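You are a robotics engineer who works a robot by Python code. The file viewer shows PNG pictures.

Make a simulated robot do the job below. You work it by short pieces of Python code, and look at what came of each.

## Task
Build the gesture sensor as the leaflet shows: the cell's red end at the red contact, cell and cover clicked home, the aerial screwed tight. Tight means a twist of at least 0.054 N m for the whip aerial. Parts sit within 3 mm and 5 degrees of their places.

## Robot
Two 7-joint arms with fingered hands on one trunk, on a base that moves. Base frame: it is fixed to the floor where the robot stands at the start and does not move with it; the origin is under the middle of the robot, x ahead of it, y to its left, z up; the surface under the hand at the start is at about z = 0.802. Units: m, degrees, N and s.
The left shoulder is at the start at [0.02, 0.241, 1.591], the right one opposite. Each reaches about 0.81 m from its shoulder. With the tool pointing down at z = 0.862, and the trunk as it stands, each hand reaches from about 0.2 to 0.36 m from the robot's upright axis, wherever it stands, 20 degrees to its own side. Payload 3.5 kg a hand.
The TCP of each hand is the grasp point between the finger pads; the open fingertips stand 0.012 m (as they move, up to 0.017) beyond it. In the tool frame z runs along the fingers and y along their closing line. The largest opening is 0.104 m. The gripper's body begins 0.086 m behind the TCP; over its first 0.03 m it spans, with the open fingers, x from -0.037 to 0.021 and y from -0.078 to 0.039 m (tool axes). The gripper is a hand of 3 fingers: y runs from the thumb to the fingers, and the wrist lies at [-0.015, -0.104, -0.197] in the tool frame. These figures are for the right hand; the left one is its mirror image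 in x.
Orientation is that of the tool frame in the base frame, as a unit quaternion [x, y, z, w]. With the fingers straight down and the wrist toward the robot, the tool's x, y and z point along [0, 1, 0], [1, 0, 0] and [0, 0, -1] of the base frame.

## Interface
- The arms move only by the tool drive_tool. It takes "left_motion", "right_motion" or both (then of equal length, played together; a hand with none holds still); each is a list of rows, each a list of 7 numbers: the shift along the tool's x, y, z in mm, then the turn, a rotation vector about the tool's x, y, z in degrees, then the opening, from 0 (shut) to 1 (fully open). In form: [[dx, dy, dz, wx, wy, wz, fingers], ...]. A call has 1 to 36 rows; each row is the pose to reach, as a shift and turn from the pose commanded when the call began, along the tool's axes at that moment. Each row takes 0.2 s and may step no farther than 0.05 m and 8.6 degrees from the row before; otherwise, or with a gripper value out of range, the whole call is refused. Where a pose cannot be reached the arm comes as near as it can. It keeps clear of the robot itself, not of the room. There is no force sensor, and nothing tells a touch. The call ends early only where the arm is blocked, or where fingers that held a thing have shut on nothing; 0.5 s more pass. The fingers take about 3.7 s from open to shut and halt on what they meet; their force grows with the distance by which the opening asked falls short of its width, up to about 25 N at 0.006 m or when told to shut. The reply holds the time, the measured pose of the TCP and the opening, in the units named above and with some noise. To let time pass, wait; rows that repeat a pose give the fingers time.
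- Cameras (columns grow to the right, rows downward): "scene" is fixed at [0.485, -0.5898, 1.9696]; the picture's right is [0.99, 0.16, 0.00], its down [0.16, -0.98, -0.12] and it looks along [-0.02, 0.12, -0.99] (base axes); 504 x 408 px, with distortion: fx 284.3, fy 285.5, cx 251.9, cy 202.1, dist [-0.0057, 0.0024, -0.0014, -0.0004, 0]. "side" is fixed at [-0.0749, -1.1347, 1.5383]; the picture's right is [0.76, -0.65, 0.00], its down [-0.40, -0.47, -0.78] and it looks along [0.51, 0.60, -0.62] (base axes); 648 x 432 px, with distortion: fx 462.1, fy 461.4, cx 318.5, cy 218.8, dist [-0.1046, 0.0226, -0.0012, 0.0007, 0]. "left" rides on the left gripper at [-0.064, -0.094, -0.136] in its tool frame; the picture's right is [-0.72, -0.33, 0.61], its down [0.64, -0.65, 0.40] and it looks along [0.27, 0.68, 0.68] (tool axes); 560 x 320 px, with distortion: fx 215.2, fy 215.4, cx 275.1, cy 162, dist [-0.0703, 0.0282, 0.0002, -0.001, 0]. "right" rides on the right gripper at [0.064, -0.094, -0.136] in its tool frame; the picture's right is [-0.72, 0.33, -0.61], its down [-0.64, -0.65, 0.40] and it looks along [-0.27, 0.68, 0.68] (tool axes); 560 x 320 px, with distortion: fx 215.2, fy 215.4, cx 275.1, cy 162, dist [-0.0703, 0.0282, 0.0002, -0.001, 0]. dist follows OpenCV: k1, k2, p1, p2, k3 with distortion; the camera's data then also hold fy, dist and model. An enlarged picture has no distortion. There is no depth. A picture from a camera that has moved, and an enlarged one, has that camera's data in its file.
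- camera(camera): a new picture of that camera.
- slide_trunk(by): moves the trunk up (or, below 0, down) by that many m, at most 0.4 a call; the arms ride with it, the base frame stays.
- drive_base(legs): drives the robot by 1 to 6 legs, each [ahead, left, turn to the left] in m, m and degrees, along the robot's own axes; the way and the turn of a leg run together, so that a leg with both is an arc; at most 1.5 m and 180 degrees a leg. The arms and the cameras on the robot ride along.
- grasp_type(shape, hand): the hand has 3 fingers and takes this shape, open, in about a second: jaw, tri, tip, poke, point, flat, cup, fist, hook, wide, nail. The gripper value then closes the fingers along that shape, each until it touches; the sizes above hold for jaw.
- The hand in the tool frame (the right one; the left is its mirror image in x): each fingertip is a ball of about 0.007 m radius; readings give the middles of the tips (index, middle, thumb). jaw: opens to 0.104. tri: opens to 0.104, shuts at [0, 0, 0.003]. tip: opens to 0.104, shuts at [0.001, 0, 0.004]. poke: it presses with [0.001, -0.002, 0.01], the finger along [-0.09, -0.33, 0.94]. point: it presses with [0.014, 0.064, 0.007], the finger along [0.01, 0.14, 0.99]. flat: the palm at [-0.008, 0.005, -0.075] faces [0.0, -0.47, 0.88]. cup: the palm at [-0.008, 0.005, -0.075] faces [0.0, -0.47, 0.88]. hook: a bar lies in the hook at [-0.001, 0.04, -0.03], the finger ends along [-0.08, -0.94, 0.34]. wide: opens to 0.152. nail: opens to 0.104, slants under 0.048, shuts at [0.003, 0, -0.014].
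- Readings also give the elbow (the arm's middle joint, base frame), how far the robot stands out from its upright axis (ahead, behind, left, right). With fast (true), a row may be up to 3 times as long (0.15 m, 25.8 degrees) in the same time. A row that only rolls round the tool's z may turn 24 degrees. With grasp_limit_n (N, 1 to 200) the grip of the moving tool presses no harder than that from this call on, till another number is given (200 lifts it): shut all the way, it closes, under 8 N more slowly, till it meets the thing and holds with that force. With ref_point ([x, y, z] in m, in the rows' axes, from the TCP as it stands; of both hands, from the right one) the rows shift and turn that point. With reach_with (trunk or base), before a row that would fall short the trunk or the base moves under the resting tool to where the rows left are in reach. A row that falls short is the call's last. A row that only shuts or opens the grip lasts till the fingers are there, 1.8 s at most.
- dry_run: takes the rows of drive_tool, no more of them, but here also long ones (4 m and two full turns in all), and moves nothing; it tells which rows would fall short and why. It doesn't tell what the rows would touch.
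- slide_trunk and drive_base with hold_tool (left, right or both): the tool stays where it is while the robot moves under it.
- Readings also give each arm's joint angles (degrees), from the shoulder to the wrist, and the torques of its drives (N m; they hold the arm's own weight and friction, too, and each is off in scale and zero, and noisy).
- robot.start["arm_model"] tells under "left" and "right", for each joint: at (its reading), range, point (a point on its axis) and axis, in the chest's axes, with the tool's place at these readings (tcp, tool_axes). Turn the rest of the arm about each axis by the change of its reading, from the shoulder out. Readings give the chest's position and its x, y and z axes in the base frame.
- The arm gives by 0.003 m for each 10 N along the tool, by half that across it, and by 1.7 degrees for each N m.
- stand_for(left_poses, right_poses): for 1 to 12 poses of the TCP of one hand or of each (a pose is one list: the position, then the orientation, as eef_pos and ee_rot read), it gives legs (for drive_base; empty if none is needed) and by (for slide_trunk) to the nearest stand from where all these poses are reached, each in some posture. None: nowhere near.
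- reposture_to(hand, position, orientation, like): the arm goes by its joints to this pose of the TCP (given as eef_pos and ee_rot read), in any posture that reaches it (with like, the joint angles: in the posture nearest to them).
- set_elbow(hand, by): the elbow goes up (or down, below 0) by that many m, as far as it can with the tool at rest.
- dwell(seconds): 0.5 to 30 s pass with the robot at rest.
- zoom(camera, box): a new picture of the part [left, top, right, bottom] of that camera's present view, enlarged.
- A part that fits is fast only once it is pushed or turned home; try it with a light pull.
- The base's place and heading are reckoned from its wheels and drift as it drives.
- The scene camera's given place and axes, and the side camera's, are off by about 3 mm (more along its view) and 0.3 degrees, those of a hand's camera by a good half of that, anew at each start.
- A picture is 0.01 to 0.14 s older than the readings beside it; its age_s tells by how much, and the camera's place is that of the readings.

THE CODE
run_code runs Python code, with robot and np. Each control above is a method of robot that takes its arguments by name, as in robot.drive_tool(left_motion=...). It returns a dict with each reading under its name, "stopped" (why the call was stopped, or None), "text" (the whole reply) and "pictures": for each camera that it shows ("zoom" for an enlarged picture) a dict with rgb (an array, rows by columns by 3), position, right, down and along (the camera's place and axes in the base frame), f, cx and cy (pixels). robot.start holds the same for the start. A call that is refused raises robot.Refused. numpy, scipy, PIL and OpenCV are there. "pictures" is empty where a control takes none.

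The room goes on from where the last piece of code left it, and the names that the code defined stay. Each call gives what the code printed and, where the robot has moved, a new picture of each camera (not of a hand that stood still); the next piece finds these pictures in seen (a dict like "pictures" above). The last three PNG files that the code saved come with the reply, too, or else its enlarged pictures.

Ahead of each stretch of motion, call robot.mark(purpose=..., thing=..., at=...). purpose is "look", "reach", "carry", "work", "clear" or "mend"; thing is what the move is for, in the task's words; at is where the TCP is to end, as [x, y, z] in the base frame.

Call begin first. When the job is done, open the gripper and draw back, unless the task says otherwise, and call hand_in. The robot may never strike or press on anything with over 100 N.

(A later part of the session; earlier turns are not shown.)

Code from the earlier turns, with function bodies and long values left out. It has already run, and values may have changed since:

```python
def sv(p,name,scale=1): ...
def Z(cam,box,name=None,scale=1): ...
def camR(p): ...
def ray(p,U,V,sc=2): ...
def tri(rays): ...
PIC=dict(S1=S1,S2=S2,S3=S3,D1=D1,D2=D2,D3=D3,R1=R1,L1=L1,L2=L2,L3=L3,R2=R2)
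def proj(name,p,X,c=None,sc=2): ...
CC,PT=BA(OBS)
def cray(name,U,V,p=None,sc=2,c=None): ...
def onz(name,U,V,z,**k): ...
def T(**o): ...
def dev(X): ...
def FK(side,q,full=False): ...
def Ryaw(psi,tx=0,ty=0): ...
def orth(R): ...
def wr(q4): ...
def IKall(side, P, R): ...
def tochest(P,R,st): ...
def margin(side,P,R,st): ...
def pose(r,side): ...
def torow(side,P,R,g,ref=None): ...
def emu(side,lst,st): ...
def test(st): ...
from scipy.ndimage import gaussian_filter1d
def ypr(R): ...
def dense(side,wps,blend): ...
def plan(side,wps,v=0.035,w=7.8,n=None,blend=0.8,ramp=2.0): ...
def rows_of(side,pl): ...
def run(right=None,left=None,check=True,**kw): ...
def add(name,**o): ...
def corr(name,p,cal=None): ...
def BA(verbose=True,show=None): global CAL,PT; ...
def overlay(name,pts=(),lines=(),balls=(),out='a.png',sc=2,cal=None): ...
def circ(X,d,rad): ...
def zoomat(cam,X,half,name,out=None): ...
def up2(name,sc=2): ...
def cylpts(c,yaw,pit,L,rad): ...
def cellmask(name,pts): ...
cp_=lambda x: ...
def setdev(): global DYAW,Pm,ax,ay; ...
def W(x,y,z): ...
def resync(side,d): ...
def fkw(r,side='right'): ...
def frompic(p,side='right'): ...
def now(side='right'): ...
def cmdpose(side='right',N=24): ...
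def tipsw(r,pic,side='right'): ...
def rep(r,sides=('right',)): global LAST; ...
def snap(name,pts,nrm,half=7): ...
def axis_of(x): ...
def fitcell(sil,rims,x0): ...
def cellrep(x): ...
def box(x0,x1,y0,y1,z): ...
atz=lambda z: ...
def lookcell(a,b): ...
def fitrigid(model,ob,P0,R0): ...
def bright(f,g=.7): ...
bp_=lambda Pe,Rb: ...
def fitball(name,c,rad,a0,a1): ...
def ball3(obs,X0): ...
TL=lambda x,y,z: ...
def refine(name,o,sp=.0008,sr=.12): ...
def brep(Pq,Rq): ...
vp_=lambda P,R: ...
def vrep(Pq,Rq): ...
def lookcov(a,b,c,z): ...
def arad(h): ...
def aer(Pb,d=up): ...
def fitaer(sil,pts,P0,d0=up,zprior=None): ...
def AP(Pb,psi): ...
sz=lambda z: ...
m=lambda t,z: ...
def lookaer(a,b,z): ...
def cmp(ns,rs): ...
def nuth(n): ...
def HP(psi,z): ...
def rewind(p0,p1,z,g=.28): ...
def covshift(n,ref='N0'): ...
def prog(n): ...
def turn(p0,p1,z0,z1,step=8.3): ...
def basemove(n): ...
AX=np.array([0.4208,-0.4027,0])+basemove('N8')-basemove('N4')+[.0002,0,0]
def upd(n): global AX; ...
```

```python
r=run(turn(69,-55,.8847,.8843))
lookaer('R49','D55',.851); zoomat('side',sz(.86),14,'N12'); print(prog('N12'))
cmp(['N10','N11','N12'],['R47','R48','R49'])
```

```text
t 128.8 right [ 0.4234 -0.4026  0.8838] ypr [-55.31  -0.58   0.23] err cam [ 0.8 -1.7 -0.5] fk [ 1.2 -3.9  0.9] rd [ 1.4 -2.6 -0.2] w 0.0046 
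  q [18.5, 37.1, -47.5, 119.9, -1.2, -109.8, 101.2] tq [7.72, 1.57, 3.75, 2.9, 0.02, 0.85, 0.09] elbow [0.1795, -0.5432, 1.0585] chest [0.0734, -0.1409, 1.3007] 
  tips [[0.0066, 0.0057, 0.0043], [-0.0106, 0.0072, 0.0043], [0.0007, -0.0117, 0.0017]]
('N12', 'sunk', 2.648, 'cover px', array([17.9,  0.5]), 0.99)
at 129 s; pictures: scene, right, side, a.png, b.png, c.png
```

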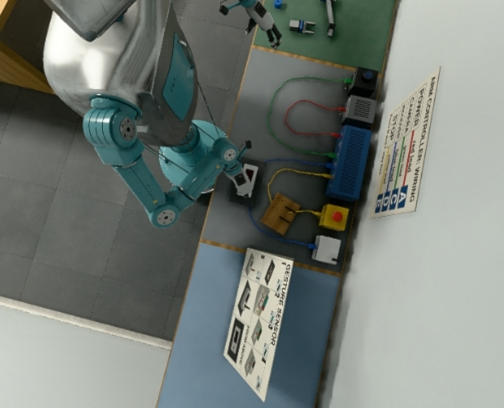

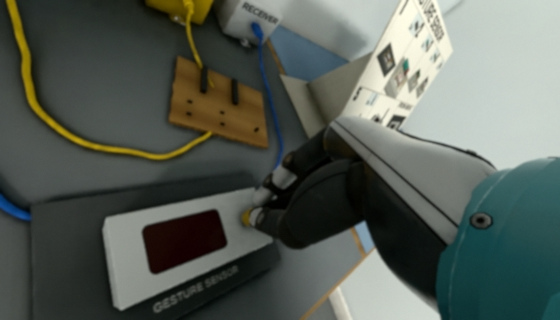

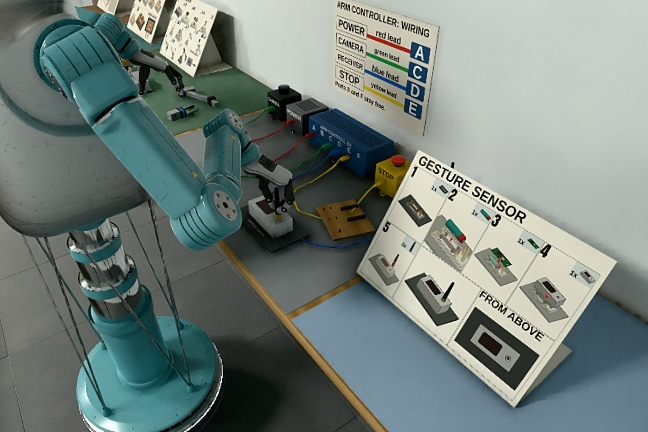

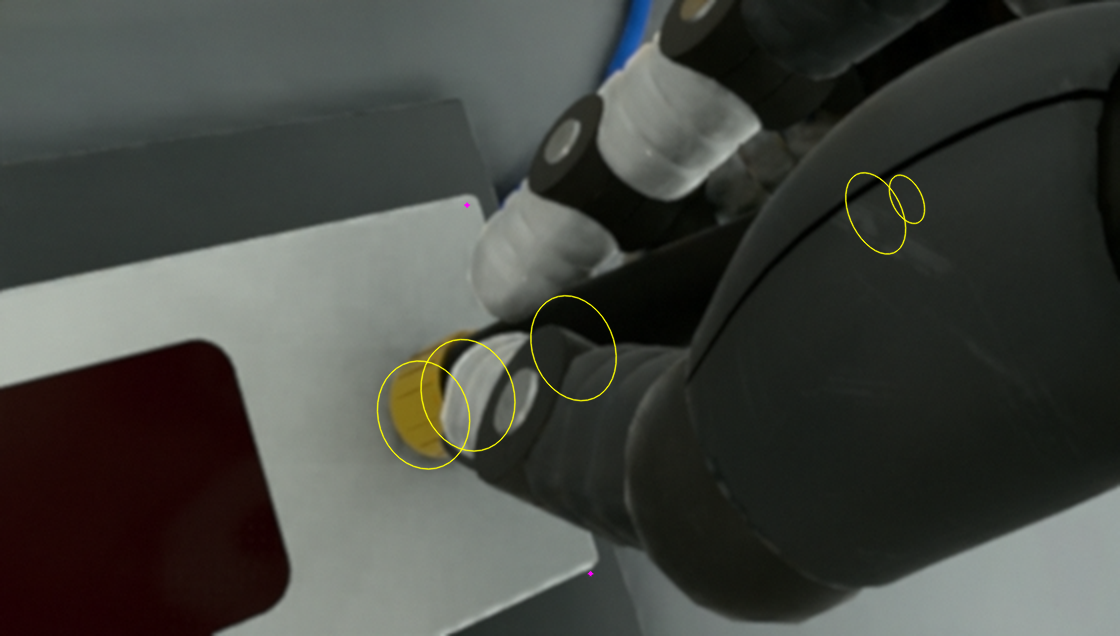

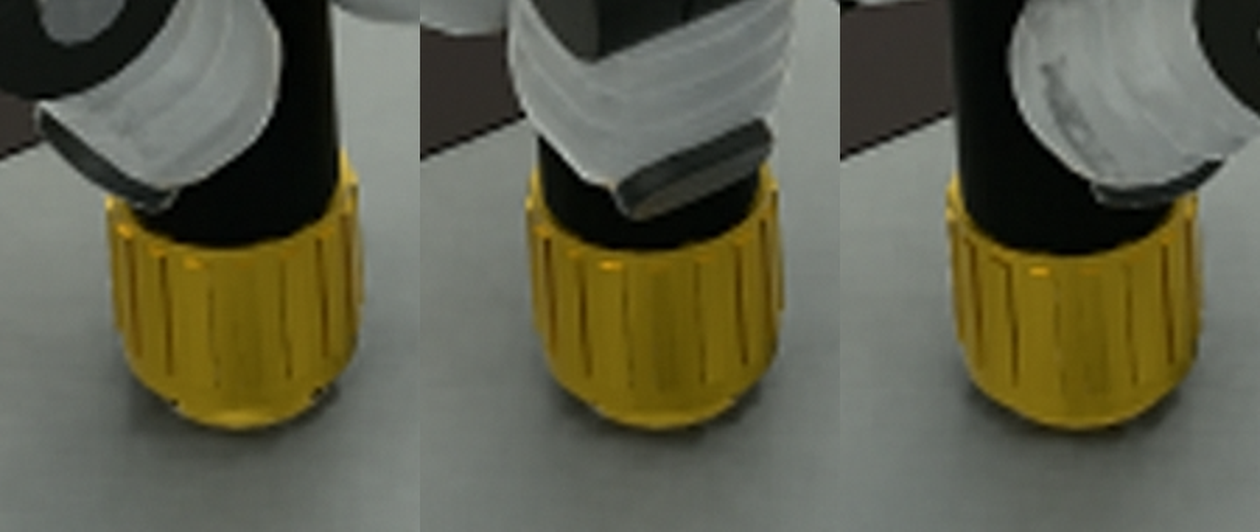

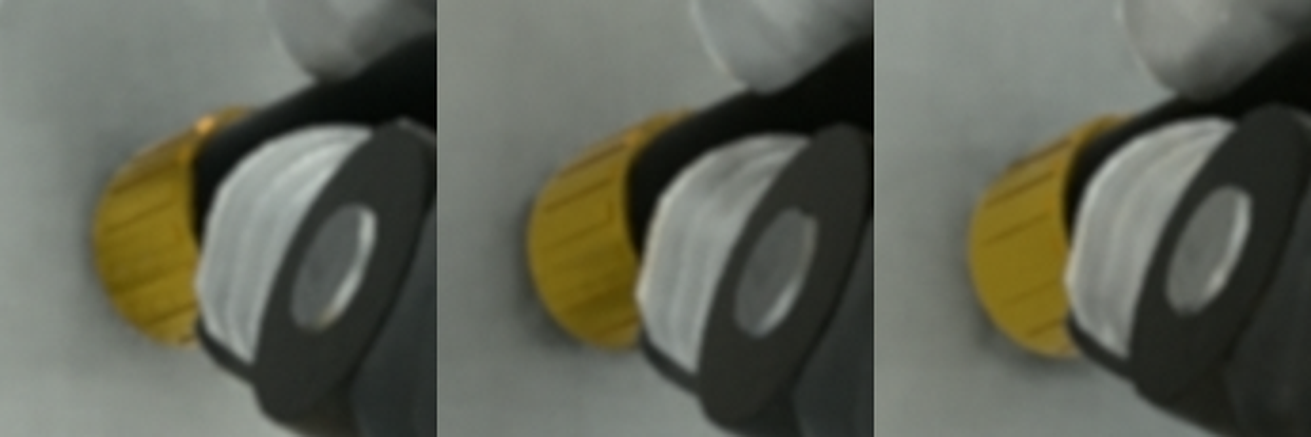

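```python
def nuth(n):
    s,_=covshift(n); dx=int(round(s[0])); im=up2(n).astype(float); Y=im[...,0]-im[...,2]
    v=Y[435:520,660+dx:710+dx].mean(1); hi=v[-15:].mean(); i=np.argmax(v>hi/2); return (435+i-1+(hi/2-v[i-1])/(v[i]-v[i-1]))/9.58
def ribs(n):
    s,_=covshift(n); im=up2(n).astype(float)[...,0]; y0=int(nuth(n)*9.58)+25; 
    x=np.arange(590,790); pr=np.mean([np.interp(x+s[0]+(y-y0)*.06,np.arange(im.shape[1]),im[y]) for y in range(y0,y0+45)],0)
    return pr
tot=[0,90,191,264,264,377,496,496,597,728,728,829,953]
for i,t in enumerate(tot): print(t,prog('N%d'%i))
from scipy.signal import find_peaks
def ribph(n):
    pr=ribs(n); d=gaussian_filter1d(pr,5)-gaussian_filter1d(pr,1); pk=find_peaks(d,height=3)[0]; return (pk+590).tolist()
for i in range(13): print(i,ribph('N%d'%i))
```

```text
0 ('N0', 'sunk', -0.0, 'cover px', array([-0.,  0.]), 1.0)
90 ('N1', 'sunk', 0.244, 'cover px', array([-0. , -0.1]), 1.0)
191 ('N2', 'sunk', 0.432, 'cover px', array([-0. , -0.1]), 1.0)
264 ('N3', 'sunk', 0.865, 'cover px', array([ 9.1, -5.7]), 0.99)
264 ('N4', 'sunk', 0.804, 'cover px', array([ 9.3, -5.4]), 0.99)
377 ('N5', 'sunk', 1.065, 'cover px', array([ 9.1, -5.5]), 0.99)
496 ('N6', 'sunk', 1.461, 'cover px', array([ 9.3, -5.3]), 0.99)
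496 ('N7', 'sunk', 1.459, 'cover px', array([ 9.3, -5.4]), 0.99)
597 ('N8', 'sunk', 1.801, 'cover px', array([19.8, -8.7]), 0.98)
728 ('N9', 'sunk', 2.102, 'cover px', array([17.6,  0.4]), 0.99)
728 ('N10', 'sunk', 2.012, 'cover px', array([17.9,  0.8]), 0.99)
829 ('N11', 'sunk', 2.317, 'cover px', array([17.7,  0.2]), 0.99)
953 ('N12', 'sunk', 2.613, 'cover px', array([17.9,  0.5]), 0.99)
0 [613, 634, 665, 717, 747, 767]
1 [604, 616, 640, 672, 723, 752, 771]
2 [604, 615, 637, 668, 720, 749, 770]
3 [612, 632, 661, 713, 744, 766]
4 [605, 618, 642, 674, 726, 753, 771]
5 [609, 626, 654, 704, 736, 761, 775]
6 [607, 621, 646, 680, 730, 757, 774]
7 [607, 621, 646, 680, 731, 757, 773]
8 [603, 614, 636, 667, 719, 748, 769]
9 [617, 641, 672, 704, 724, 753, 771]
10 [604, 616, 640, 671, 722, 752, 770]
11 [616, 637, 667, 720, 749, 770]
12 [606, 619, 644, 676, 707, 727, 755, 772]
at 129 s; pictures: none, as the robot has not moved
```

```python
upd('N12'); TA=np.array([-.0025,.0008,0])
robot.mark(purpose='work',thing='aerial',at=HP(170,.8845)[0].round(4).tolist())
r=run(rewind(-55,170,.8845,g=.25)+[(*HP(170,.8845),0)])
zoomat('right',now()[0],80,'R50'); zoomat('side',sz(.86),14,'N13'); print(prog('N13'),ribph('N13'))
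robot.mark(purpose='work',thing='aerial',at=HP(-55,.8838)[0].round(4).tolist())
r=run(turn(170,69,.8845,.8842))
lookaer('R51','D56',.850); zoomat('side',sz(.86),14,'N14'); print(prog('N14'),ribph('N14'))
cmp(['N12','N13','N14'],['R49','R50','R51'])
```

```text
axis [ 0.4211 -0.4036  0.    ]
t 134.6 right [ 0.4198 -0.4059  0.8854] ypr [170.12  -0.06  -0.16] err cam [-0.9  0.3  0.9] fk [-0.2 -1.4 -0.4] rd [-1.2  0.  -0.1] w 0.0036 
  q [63.6, 41.4, -84.7, 78.8, 97.9, -96.6, -133.2] tq [14.92, 2.63, 8.04, 0.43, 0.09, 0.02, -0.03] elbow [0.3071, -0.5548, 1.1792] chest [0.0733, -0.1396, 1.3007] 
  tips [[0.0047, 0.0059, 0.0052], [-0.0112, 0.0054, 0.004], [0.0006, -0.012, 0.0022]]
('N13', 'sunk', 2.604, 'cover px', array([18. ,  0.6]), 0.99) [605, 619, 642, 675, 705, 726, 754, 772]
t 137.7 right [ 0.4184 -0.4002  0.8841] ypr [69.13 -0.07 -0.04] err cam [-0.   3.3 -0.1] fk [-1.6  1.2  0.7] rd [-0.3  1.5  0.3] w 0.0 
  q [48.7, 69.4, -78.8, 106.9, 93.9, -34.9, -46.9] tq [8.5, 9.23, 7.68, 0.19, -0.12, 0.39, -0.03] elbow [0.1941, -0.6494, 1.2089] chest [0.0719, -0.139, 1.3002] 
  tips [[0.0058, 0.0028, 0.0035], [-0.0114, 0.0065, 0.0056], [0.0012, -0.0116, 0.0024]]
('N14', 'sunk', 2.964, 'cover px', array([17.8, -0. ]), 0.99) [614, 634, 664, 715, 747, 769, 779]
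at 138 s; pictures: scene, right, side, a.png, b.png, c.png
```

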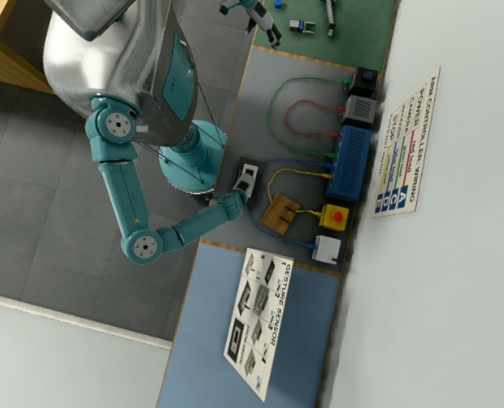

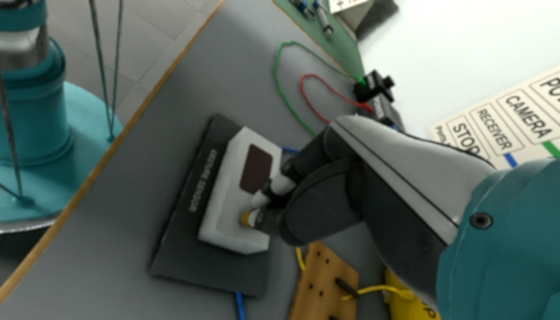

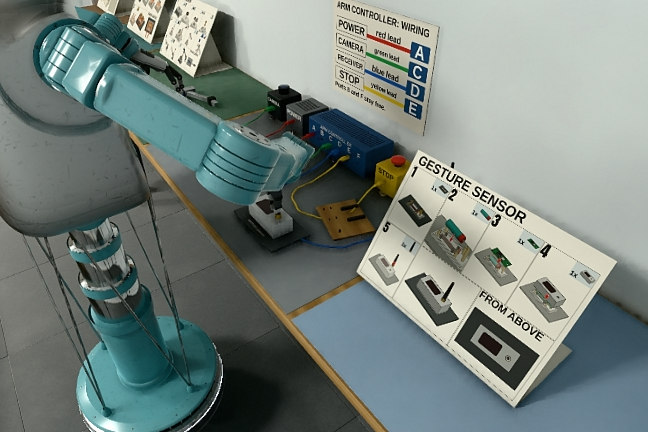

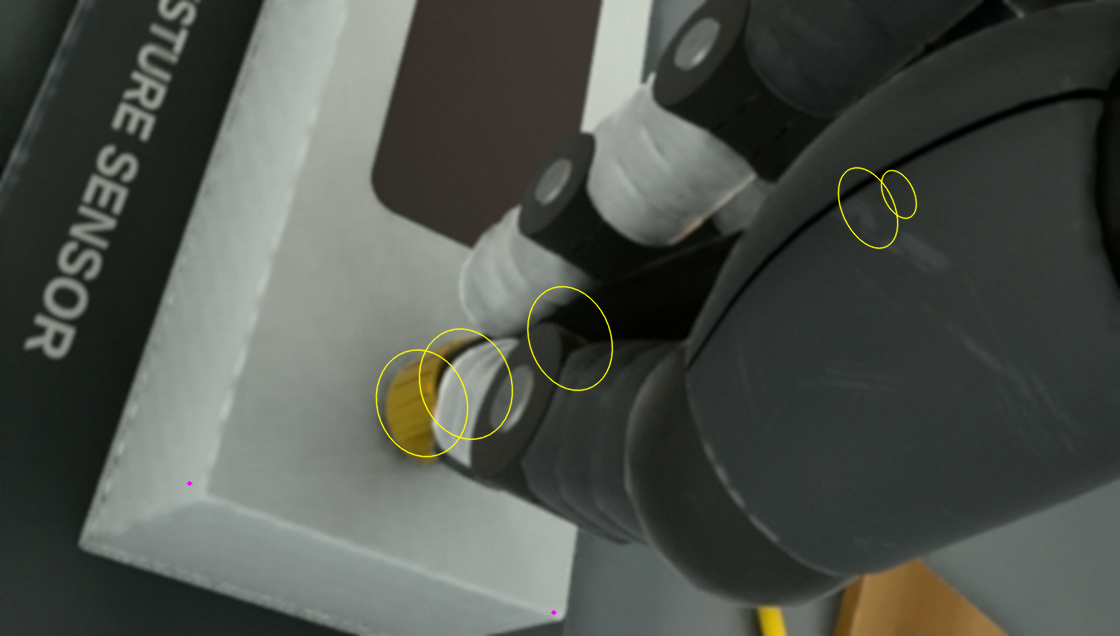

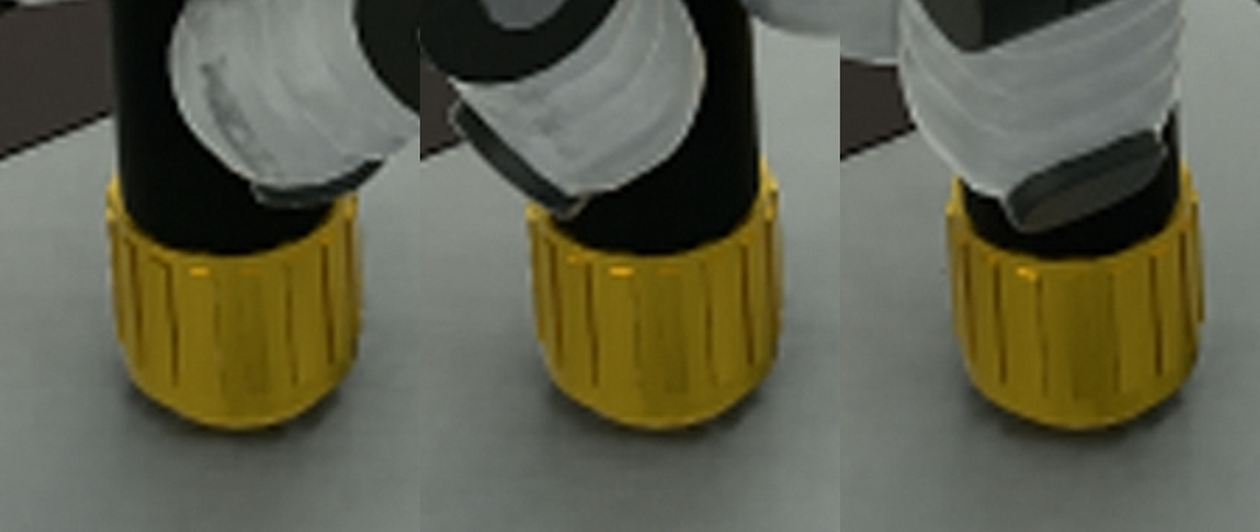

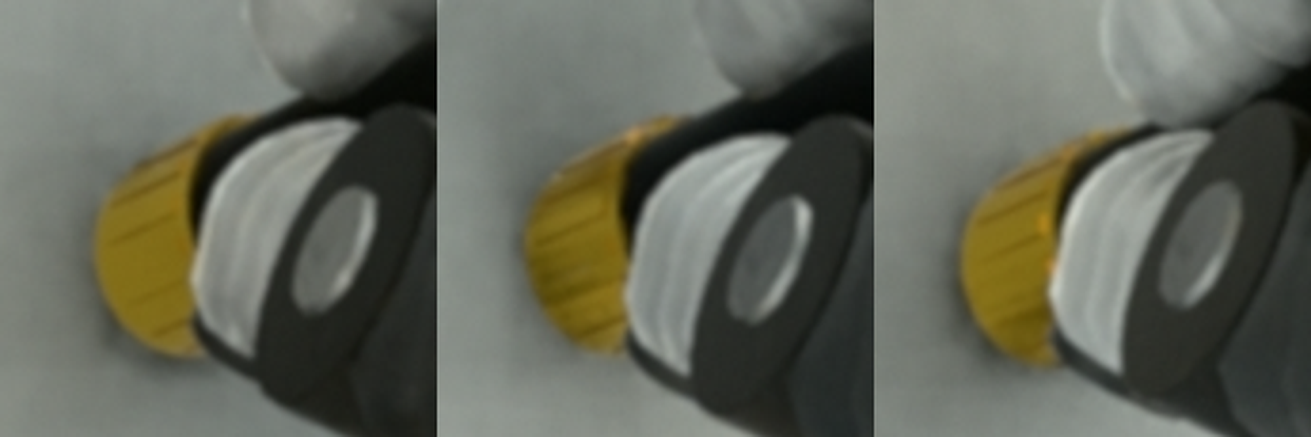

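```python
r=run(turn(69,13,.8842,.884))
lookaer('R52','D57',.850); zoomat('side',sz(.86),14,'N15'); print(prog('N15'),ribph('N15'))
cmp(['N13','N14','N15'],['R50','R51','R52'])
```

```text
t 139.4 right [ 0.4209 -0.4011  0.883 ] ypr [13.07 -0.33  0.1 ] err cam [ 1.2  0.3 -1. ] fk [ 1.1  2.1 -0.2] rd [ 2.1  0.3 -0.8] w 0.0021 
  q [28.7, 68.0, -65.6, 124.5, 16.2, -49.6, 61.7] tq [6.45, 8.22, 6.63, 1.61, -0.44, 0.11, 0.0] elbow [0.1646, -0.6466, 1.1802] chest [0.0734, -0.1372, 1.3007] 
  tips [[0.0068, 0.004, 0.0042], [-0.0109, 0.0079, 0.0045], [0.0007, -0.0119, 0.0019]]
('N15', 'sunk', 3.061, 'cover px', array([17.7,  0.2]), 0.99) [609, 626, 654, 704, 737, 761, 775]
at 139 s; pictures: scene, right, side, a.png, b.png, c.png
```

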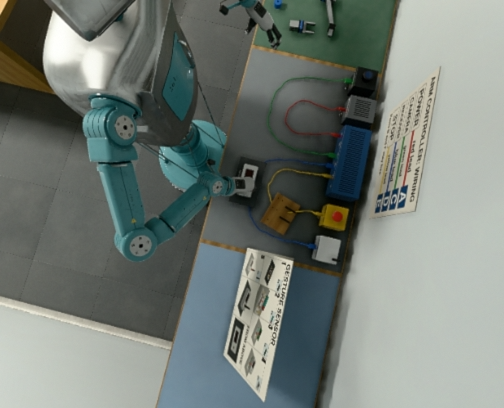

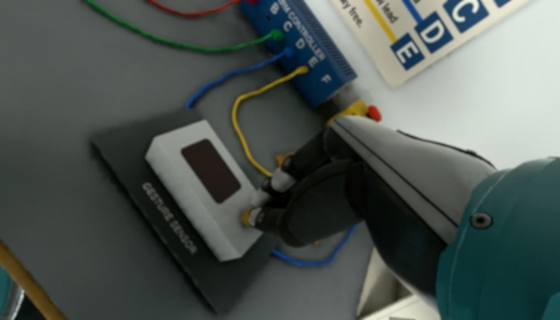

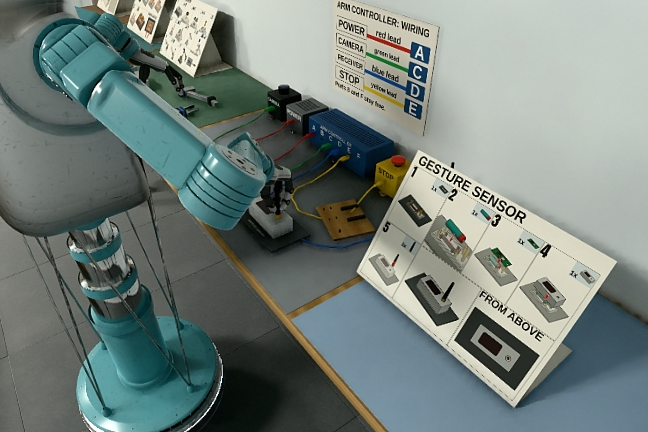

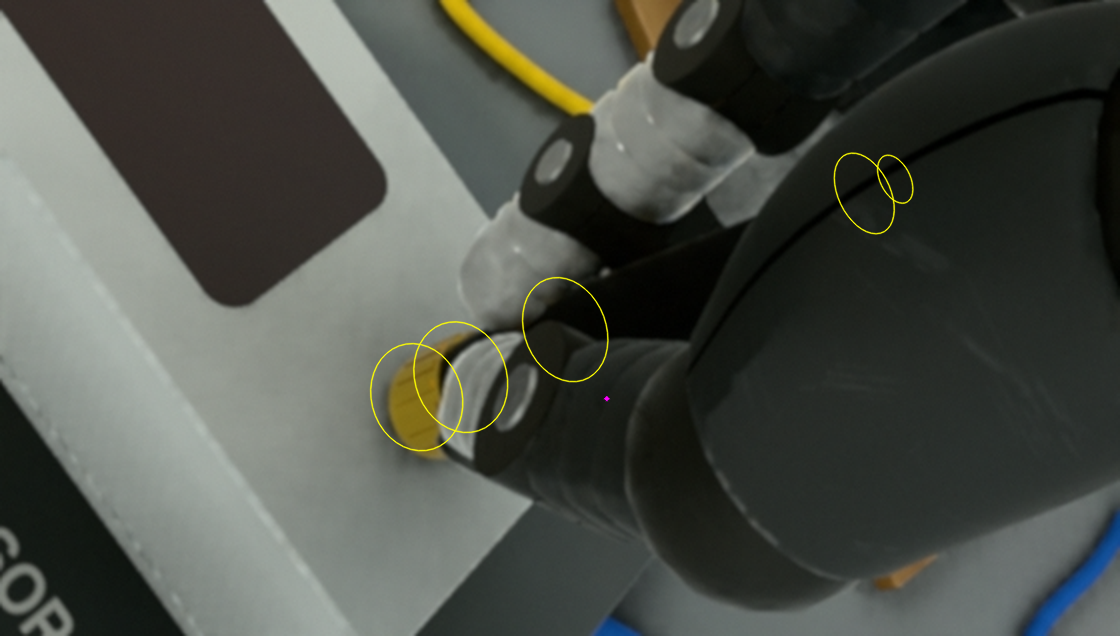

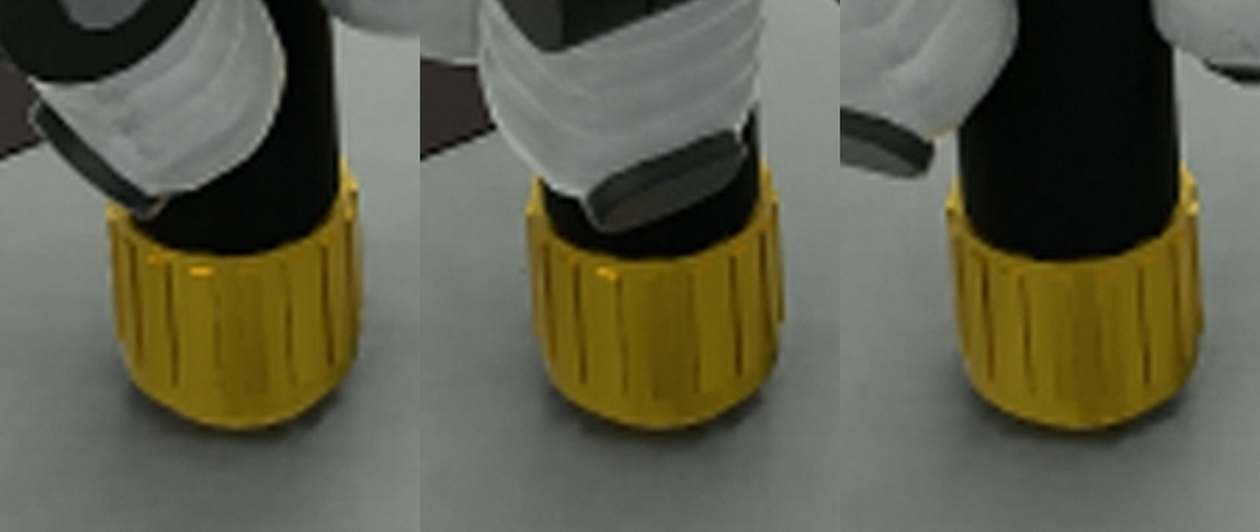

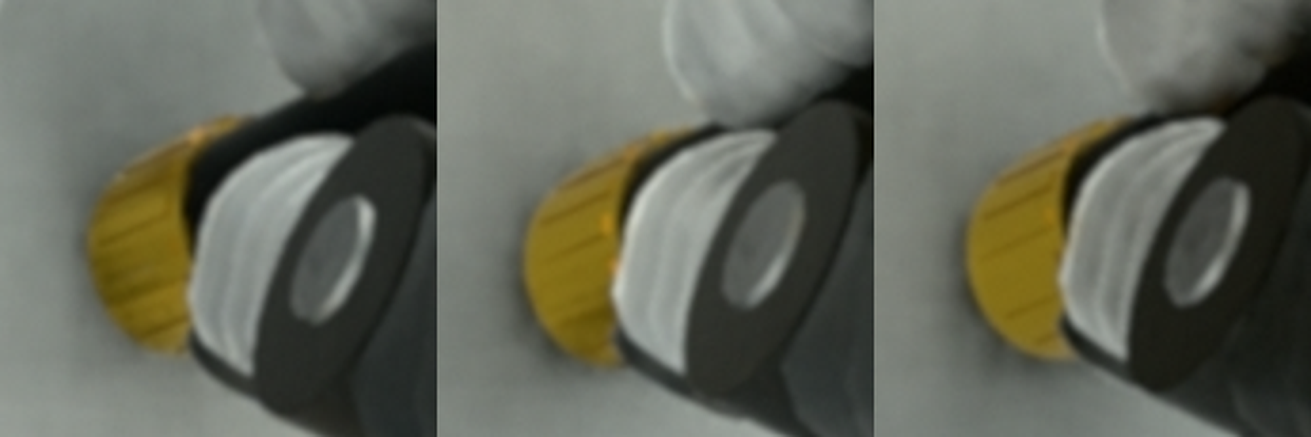

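```python
r=run(turn(13,-55,.884,.8838))
lookaer('R53','D58',.850); zoomat('side',sz(.86),14,'N16'); print(prog('N16'),ribph('N16'))
cmp(['N14','N15','N16'],['R51','R52','R53'])
```

```text
t 141.5 right [ 0.4247 -0.4022  0.8836] ypr [-54.92   0.02   0.38] err cam [ 2.1 -0.7 -0.2] fk [ 1.5 -1.  -0.5] rd [ 1.8 -1.6 -1.6] w 0.002 
  q [23.5, 40.8, -53.9, 120.0, 4.2, -108.8, 106.9] tq [6.2, 2.89, 4.01, 2.31, -0.06, -0.44, 0.0] elbow [0.1959, -0.5565, 1.0727] chest [0.0737, -0.1386, 1.2997] 
  tips [[0.0068, 0.004, 0.0042], [-0.0123, 0.0067, 0.0039], [0.0007, -0.0119, 0.0019]]
('N16', 'sunk', 3.219, 'cover px', array([18. ,  0.5]), 0.99) [608, 624, 651, 683, 701, 735, 760, 774]
at 141 s; pictures: scene, right, side, a.png, b.png, c.png
```

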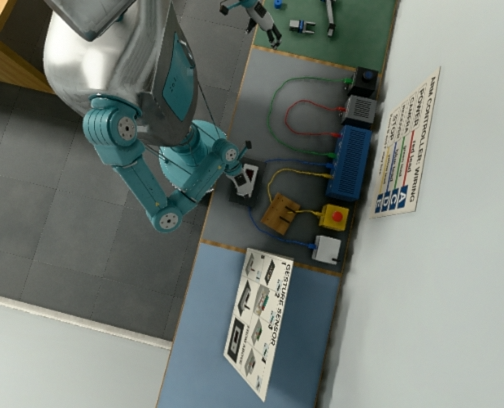

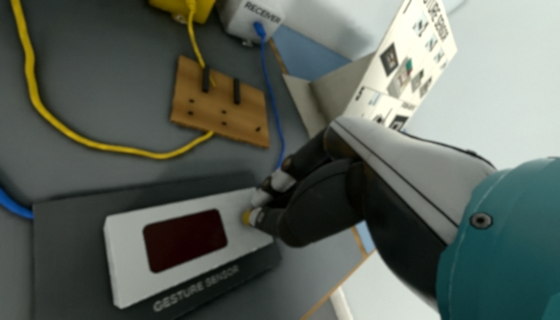

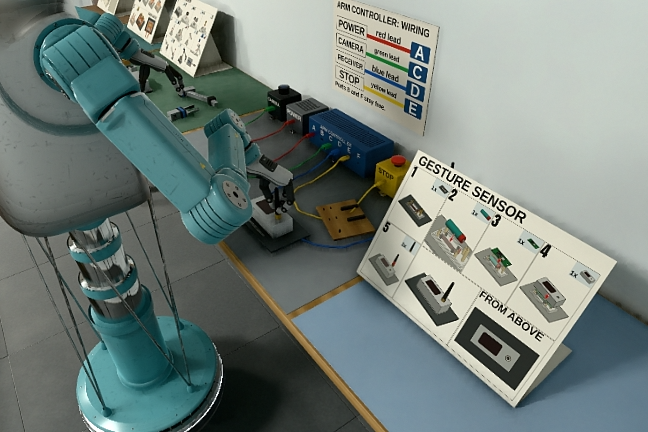

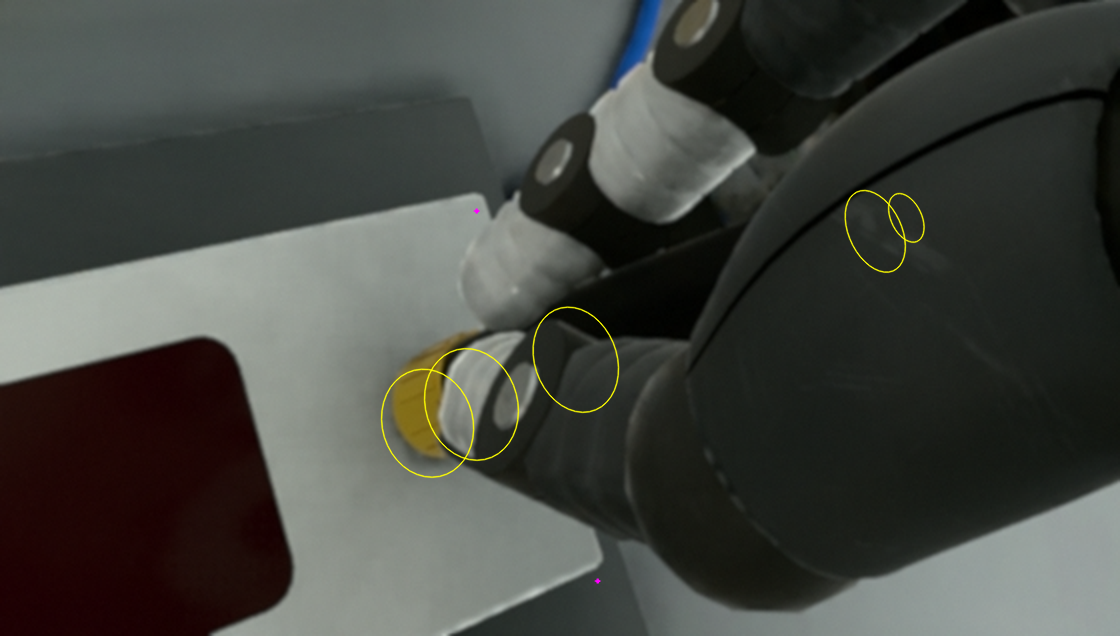

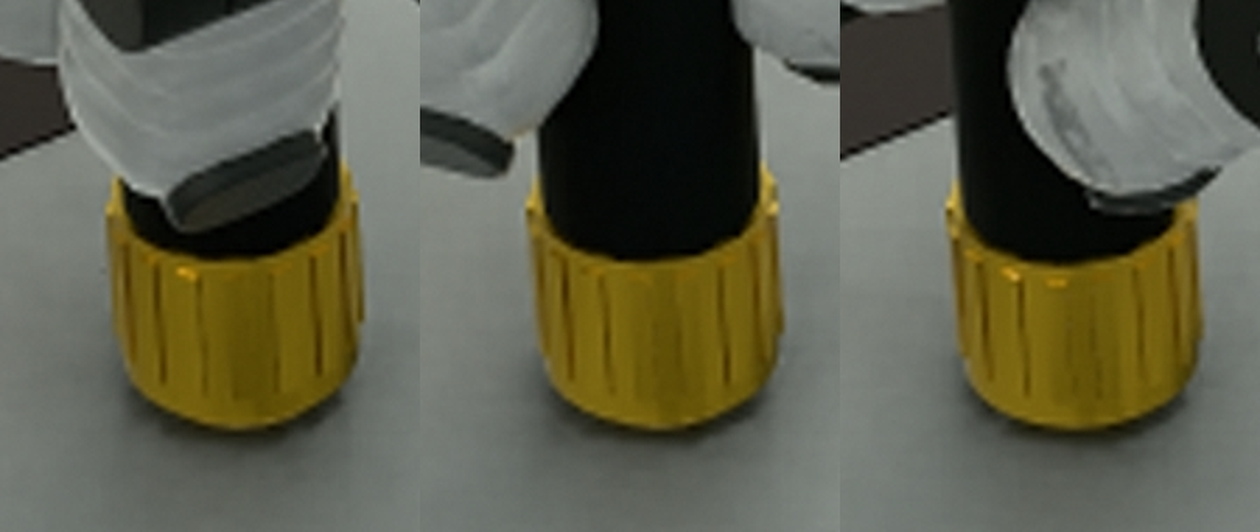

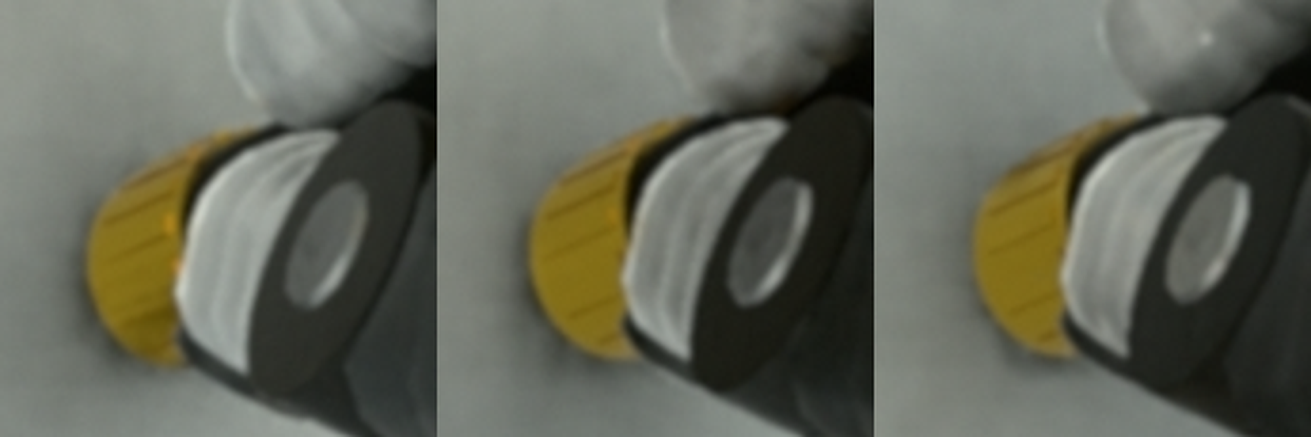

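```python
import inspect
print(now(), AX, TA)
```

```text
(array([ 0.4247, -0.4022,  0.8836]), array([[ 0.8184,  0.5747,  0.0053],
       [ 0.5746, -0.8184,  0.0041],
       [ 0.0067, -0.0003, -1.    ]])) [ 0.4211 -0.4036  0.    ] [-0.0025  0.0008  0.    ]
at 141 s; pictures: none, as the robot has not moved
```

```python
upd('N16'); TA=np.array([-.0023,.0016,0])
robot.mark(purpose='work',thing='aerial',at=HP(170,.884)[0].round(4).tolist())
r=run(rewind(-55,170,.884,g=.25)+[(*HP(170,.884),0)])
zoomat('right',now()[0],80,'R54'); zoomat('side',sz(.86),14,'N17'); print(prog('N17'),ribph('N17'))
r=run(turn(170,69,.884,.8837))
lookaer('R55','D59',.850); zoomat('side',sz(.86),14,'N18'); print(prog('N18'),ribph('N18')); cmp(['N16','N17','N18'],['R53','R54','R55'])
```

```text
axis [ 0.4211 -0.4036  0.    ]
t 147.2 right [ 0.421  -0.4057  0.884 ] ypr [170.09  -0.02  -0.21] err cam [-0.4  0.4 -0. ] fk [ 0.8 -1.6 -0.5] rd [-0.2 -0.3 -0.3] w 0.0055 
  q [66.5, 41.4, -89.5, 78.3, 100.6, -94.2, -133.9] tq [13.59, 1.96, 6.9, 0.19, 0.48, -0.56, -0.01] elbow [0.3147, -0.559, 1.1886] chest [0.0741, -0.1391, 1.3011] 
  tips [[0.0062, 0.0076, 0.0041], [-0.0112, 0.0089, 0.0038], [0.0004, -0.011, 0.0028]]
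('N17', 'sunk', 3.16, 'cover px', array([18. ,  0.6]), 0.99) [608, 624, 650, 684, 701, 734, 760, 773]
t 150.2 right [ 0.4189 -0.4052  0.8834] ypr [68.83 -0.15 -0.17] err cam [ 0.6 -0.9 -0.3] fk [-0.6  0.4  0.1] rd [-0.9  0.2 -1.4] w 0.0049 
  q [53.1, 69.8, -84.5, 106.5, 95.7, -32.8, -47.8] tq [7.75, 6.4, 6.67, 0.68, 0.09, 0.62, 0.0] elbow [0.1954, -0.6525, 1.2158] chest [0.072, -0.1377, 1.3006] 
  tips [[0.0075, 0.0072, 0.004], [-0.011, 0.0082, 0.0036], [-0.0001, -0.01, 0.0023]]
('N18', 'sunk', 3.52, 'cover px', array([17.7,  0.5]), 0.99) [608, 624, 651, 684, 701, 715, 735, 761, 774]
at 150 s; pictures: scene, right, side, a.png, b.png, c.png
```

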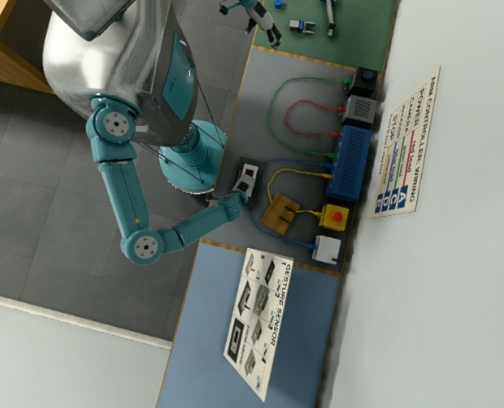

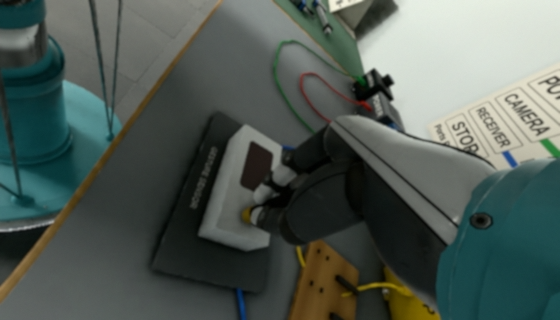

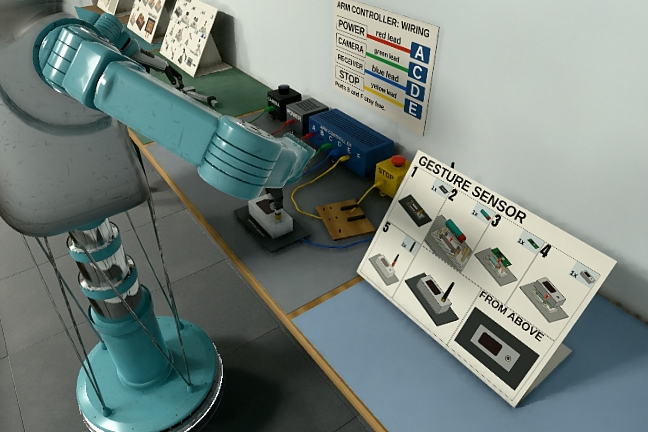

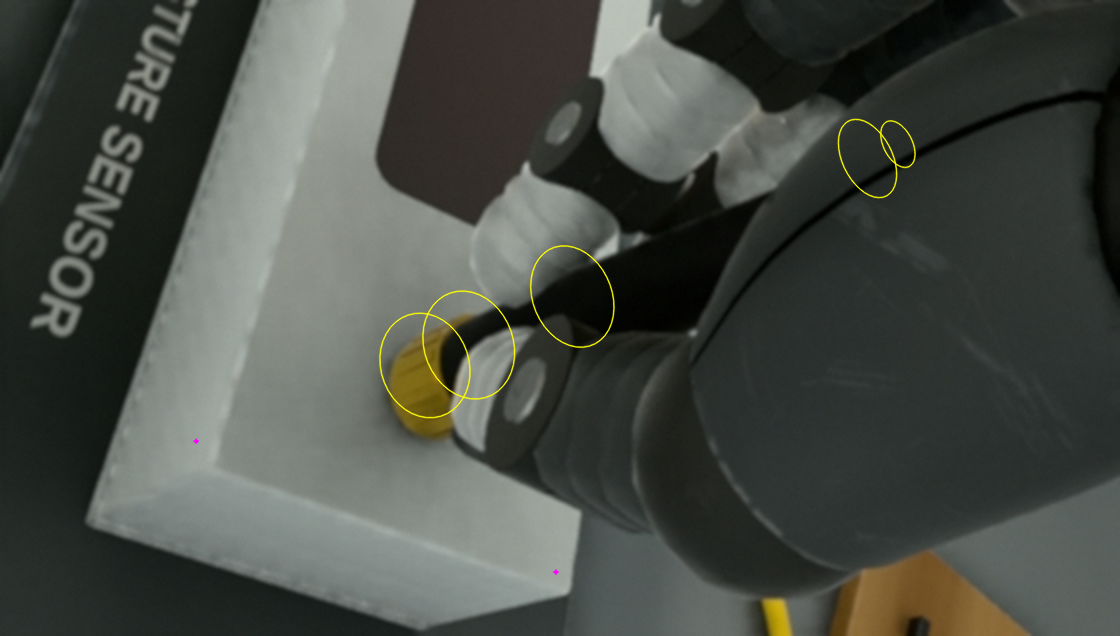

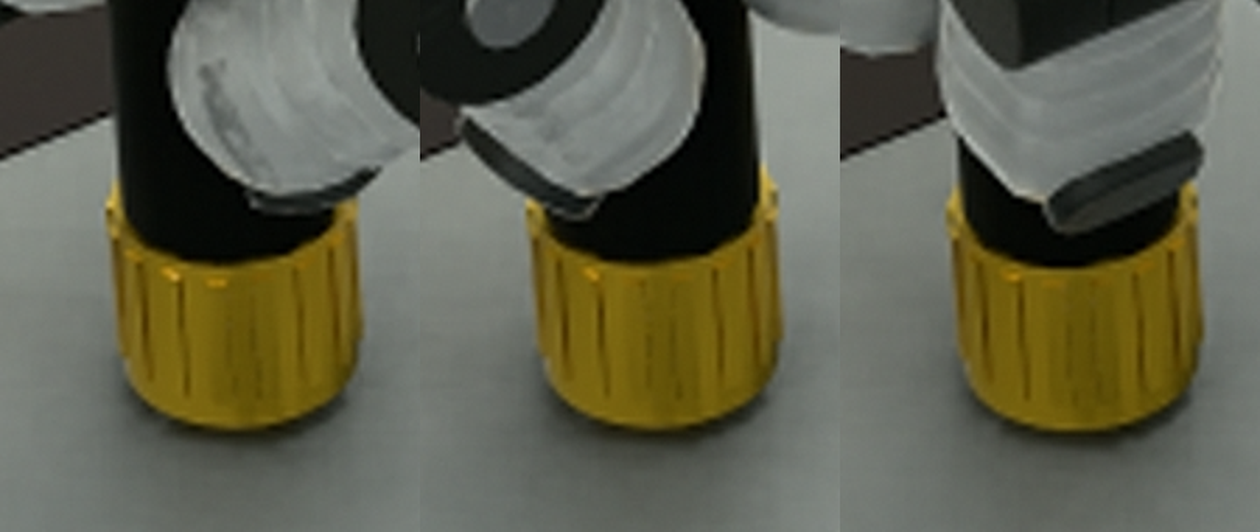

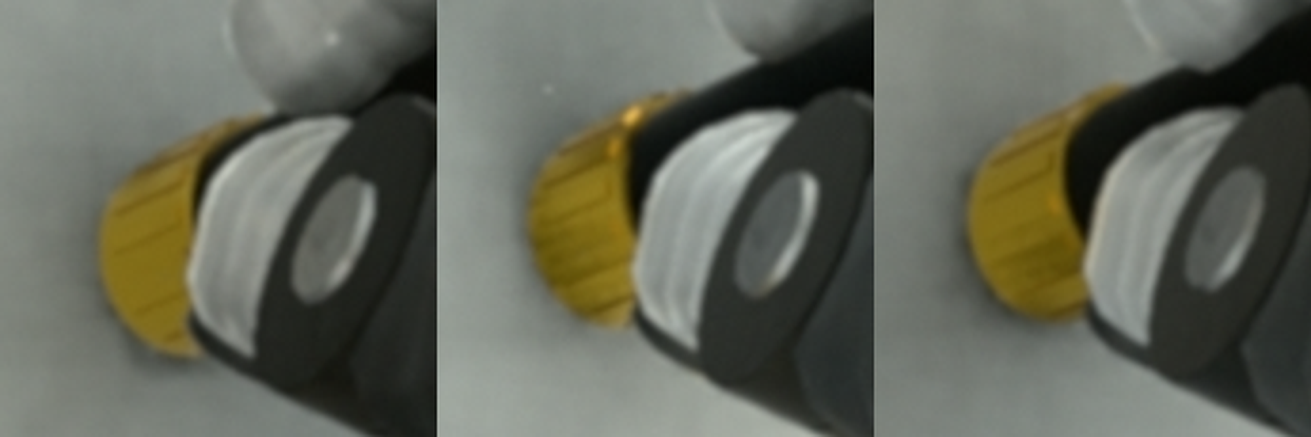

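```python
r=run(turn(69,13,.8837,.8836))
lookaer('R56','D60',.850); zoomat('side',sz(.86),14,'N19'); print(prog('N19'),ribph('N19')); cmp(['N17','N18','N19'],['R54','R55','R56'])
```

```text
t 152.0 right [ 0.4197 -0.4019  0.8826] ypr [13.27 -0.26 -0.18] err cam [ 0.8 -0.2 -1. ] fk [ 0.2  0.2 -1.2] rd [ 0.3 -0.1  0.5] w 0.0057 
  q [32.9, 68.9, -70.7, 124.9, 15.2, -49.4, 64.0] tq [6.54, 6.01, 6.77, 2.1, -0.37, 0.77, 0.09] elbow [0.168, -0.6503, 1.1835] chest [0.0735, -0.1385, 1.2989] 
  tips [[0.0075, 0.0072, 0.004], [-0.0107, 0.0081, 0.0029], [-0.0001, -0.01, 0.0023]]
('N19', 'sunk', 3.625, 'cover px', array([18. ,  0.6]), 0.99) [604, 616, 638, 670, 721, 751, 770]
at 152 s; pictures: scene, right, side, a.png, b.png, c.png
```

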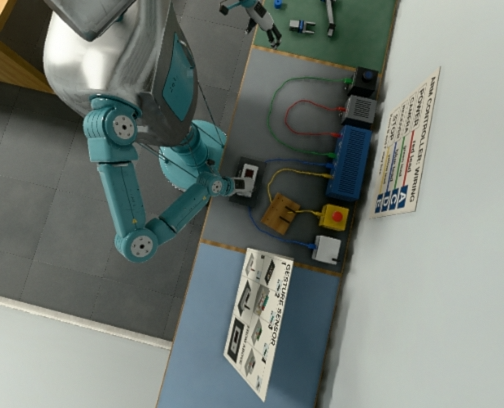

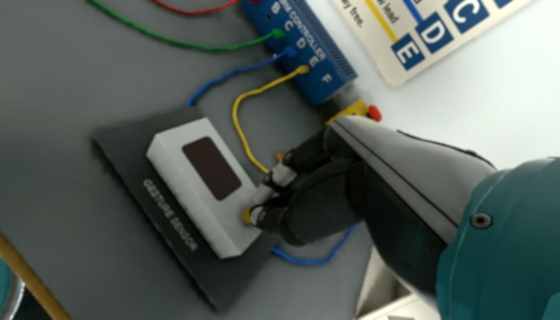

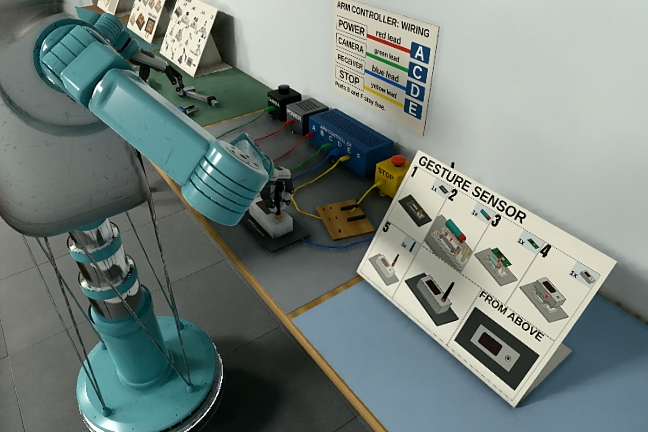

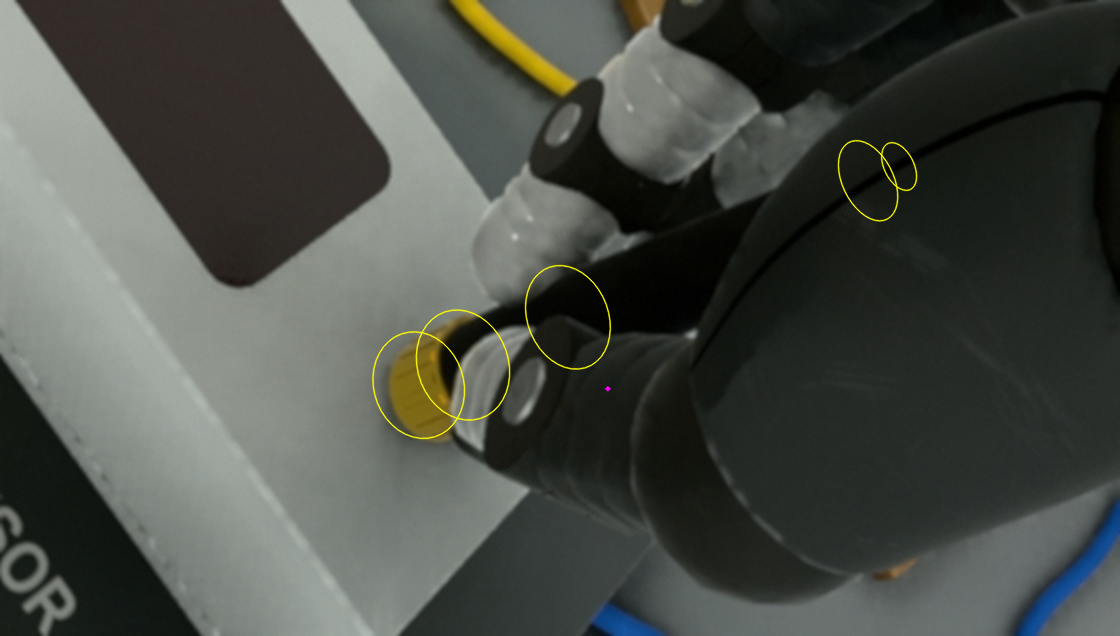

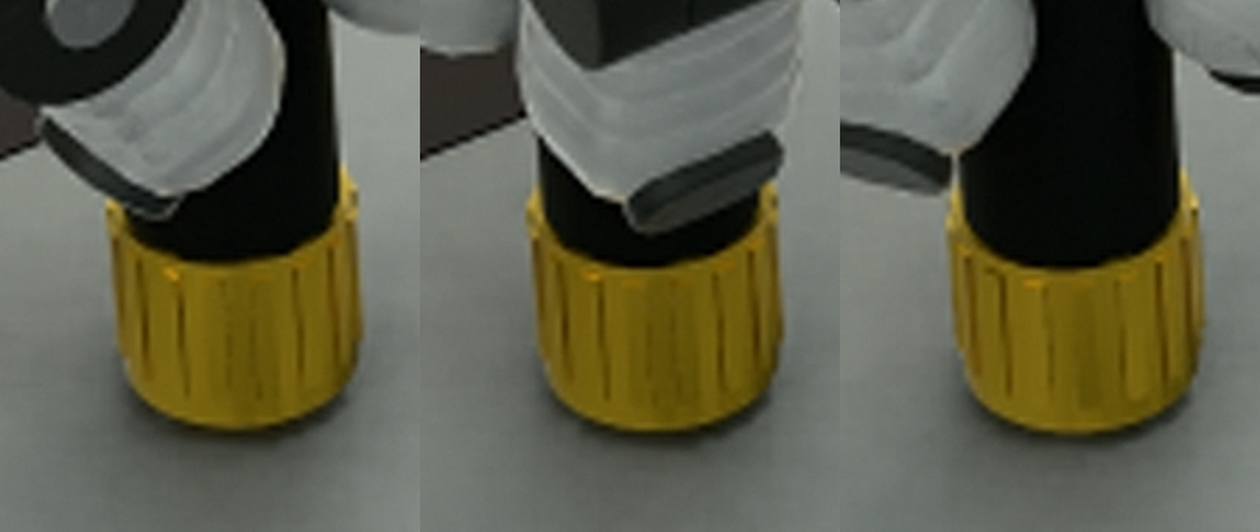

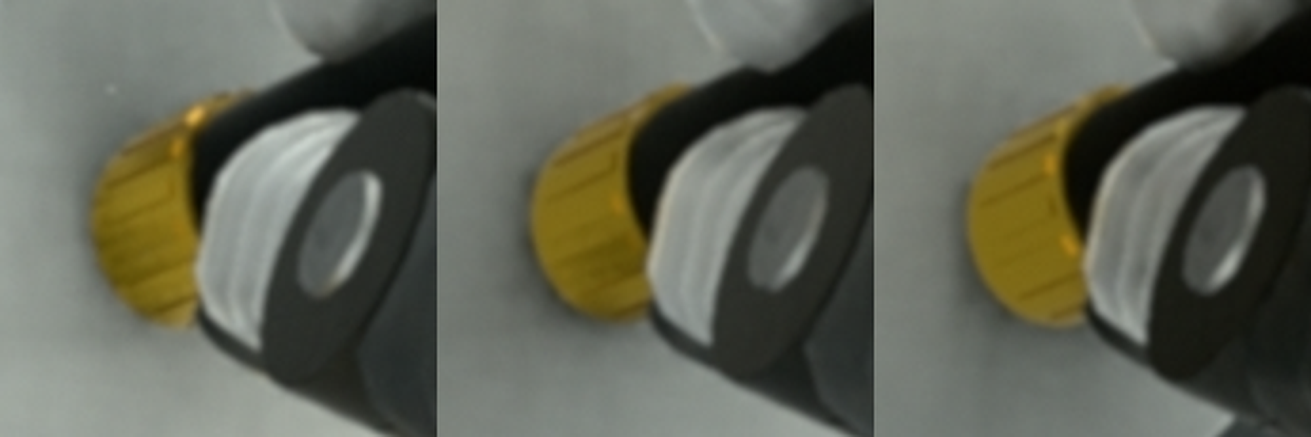

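```python
r=run(turn(13,-48,.8836,.8834))
lookaer('R57','D61',.850); zoomat('side',sz(.86),14,'N20'); print(prog('N20'),ribph('N20')); cmp(['N18','N19','N20'],['R55','R56','R57'])
```

```text
t 153.9 right [ 0.4223 -0.4014  0.8822] ypr [-47.77   0.01   0.09] err cam [ 0.7 -0.6 -1.2] fk [ 0.4 -0.2 -0.6] rd [ 0.2 -1.6 -0.2] w 0.0049 
  q [27.3, 45.5, -60.3, 122.1, 7.0, -104.0, 106.7] tq [8.39, 4.24, 5.56, 2.09, -0.5, -0.08, 0.0] elbow [0.1986, -0.5769, 1.0917] chest [0.0735, -0.1382, 1.2991] 
  tips [[0.0075, 0.0072, 0.004], [-0.0107, 0.0081, 0.0029], [0.0008, -0.0097, 0.0019]]
('N20', 'sunk', 3.812, 'cover px', array([17.9,  0.5]), 0.99) [606, 620, 644, 676, 707, 727, 755, 774]
at 154 s; pictures: scene, right, side, a.png, b.png, c.png
```

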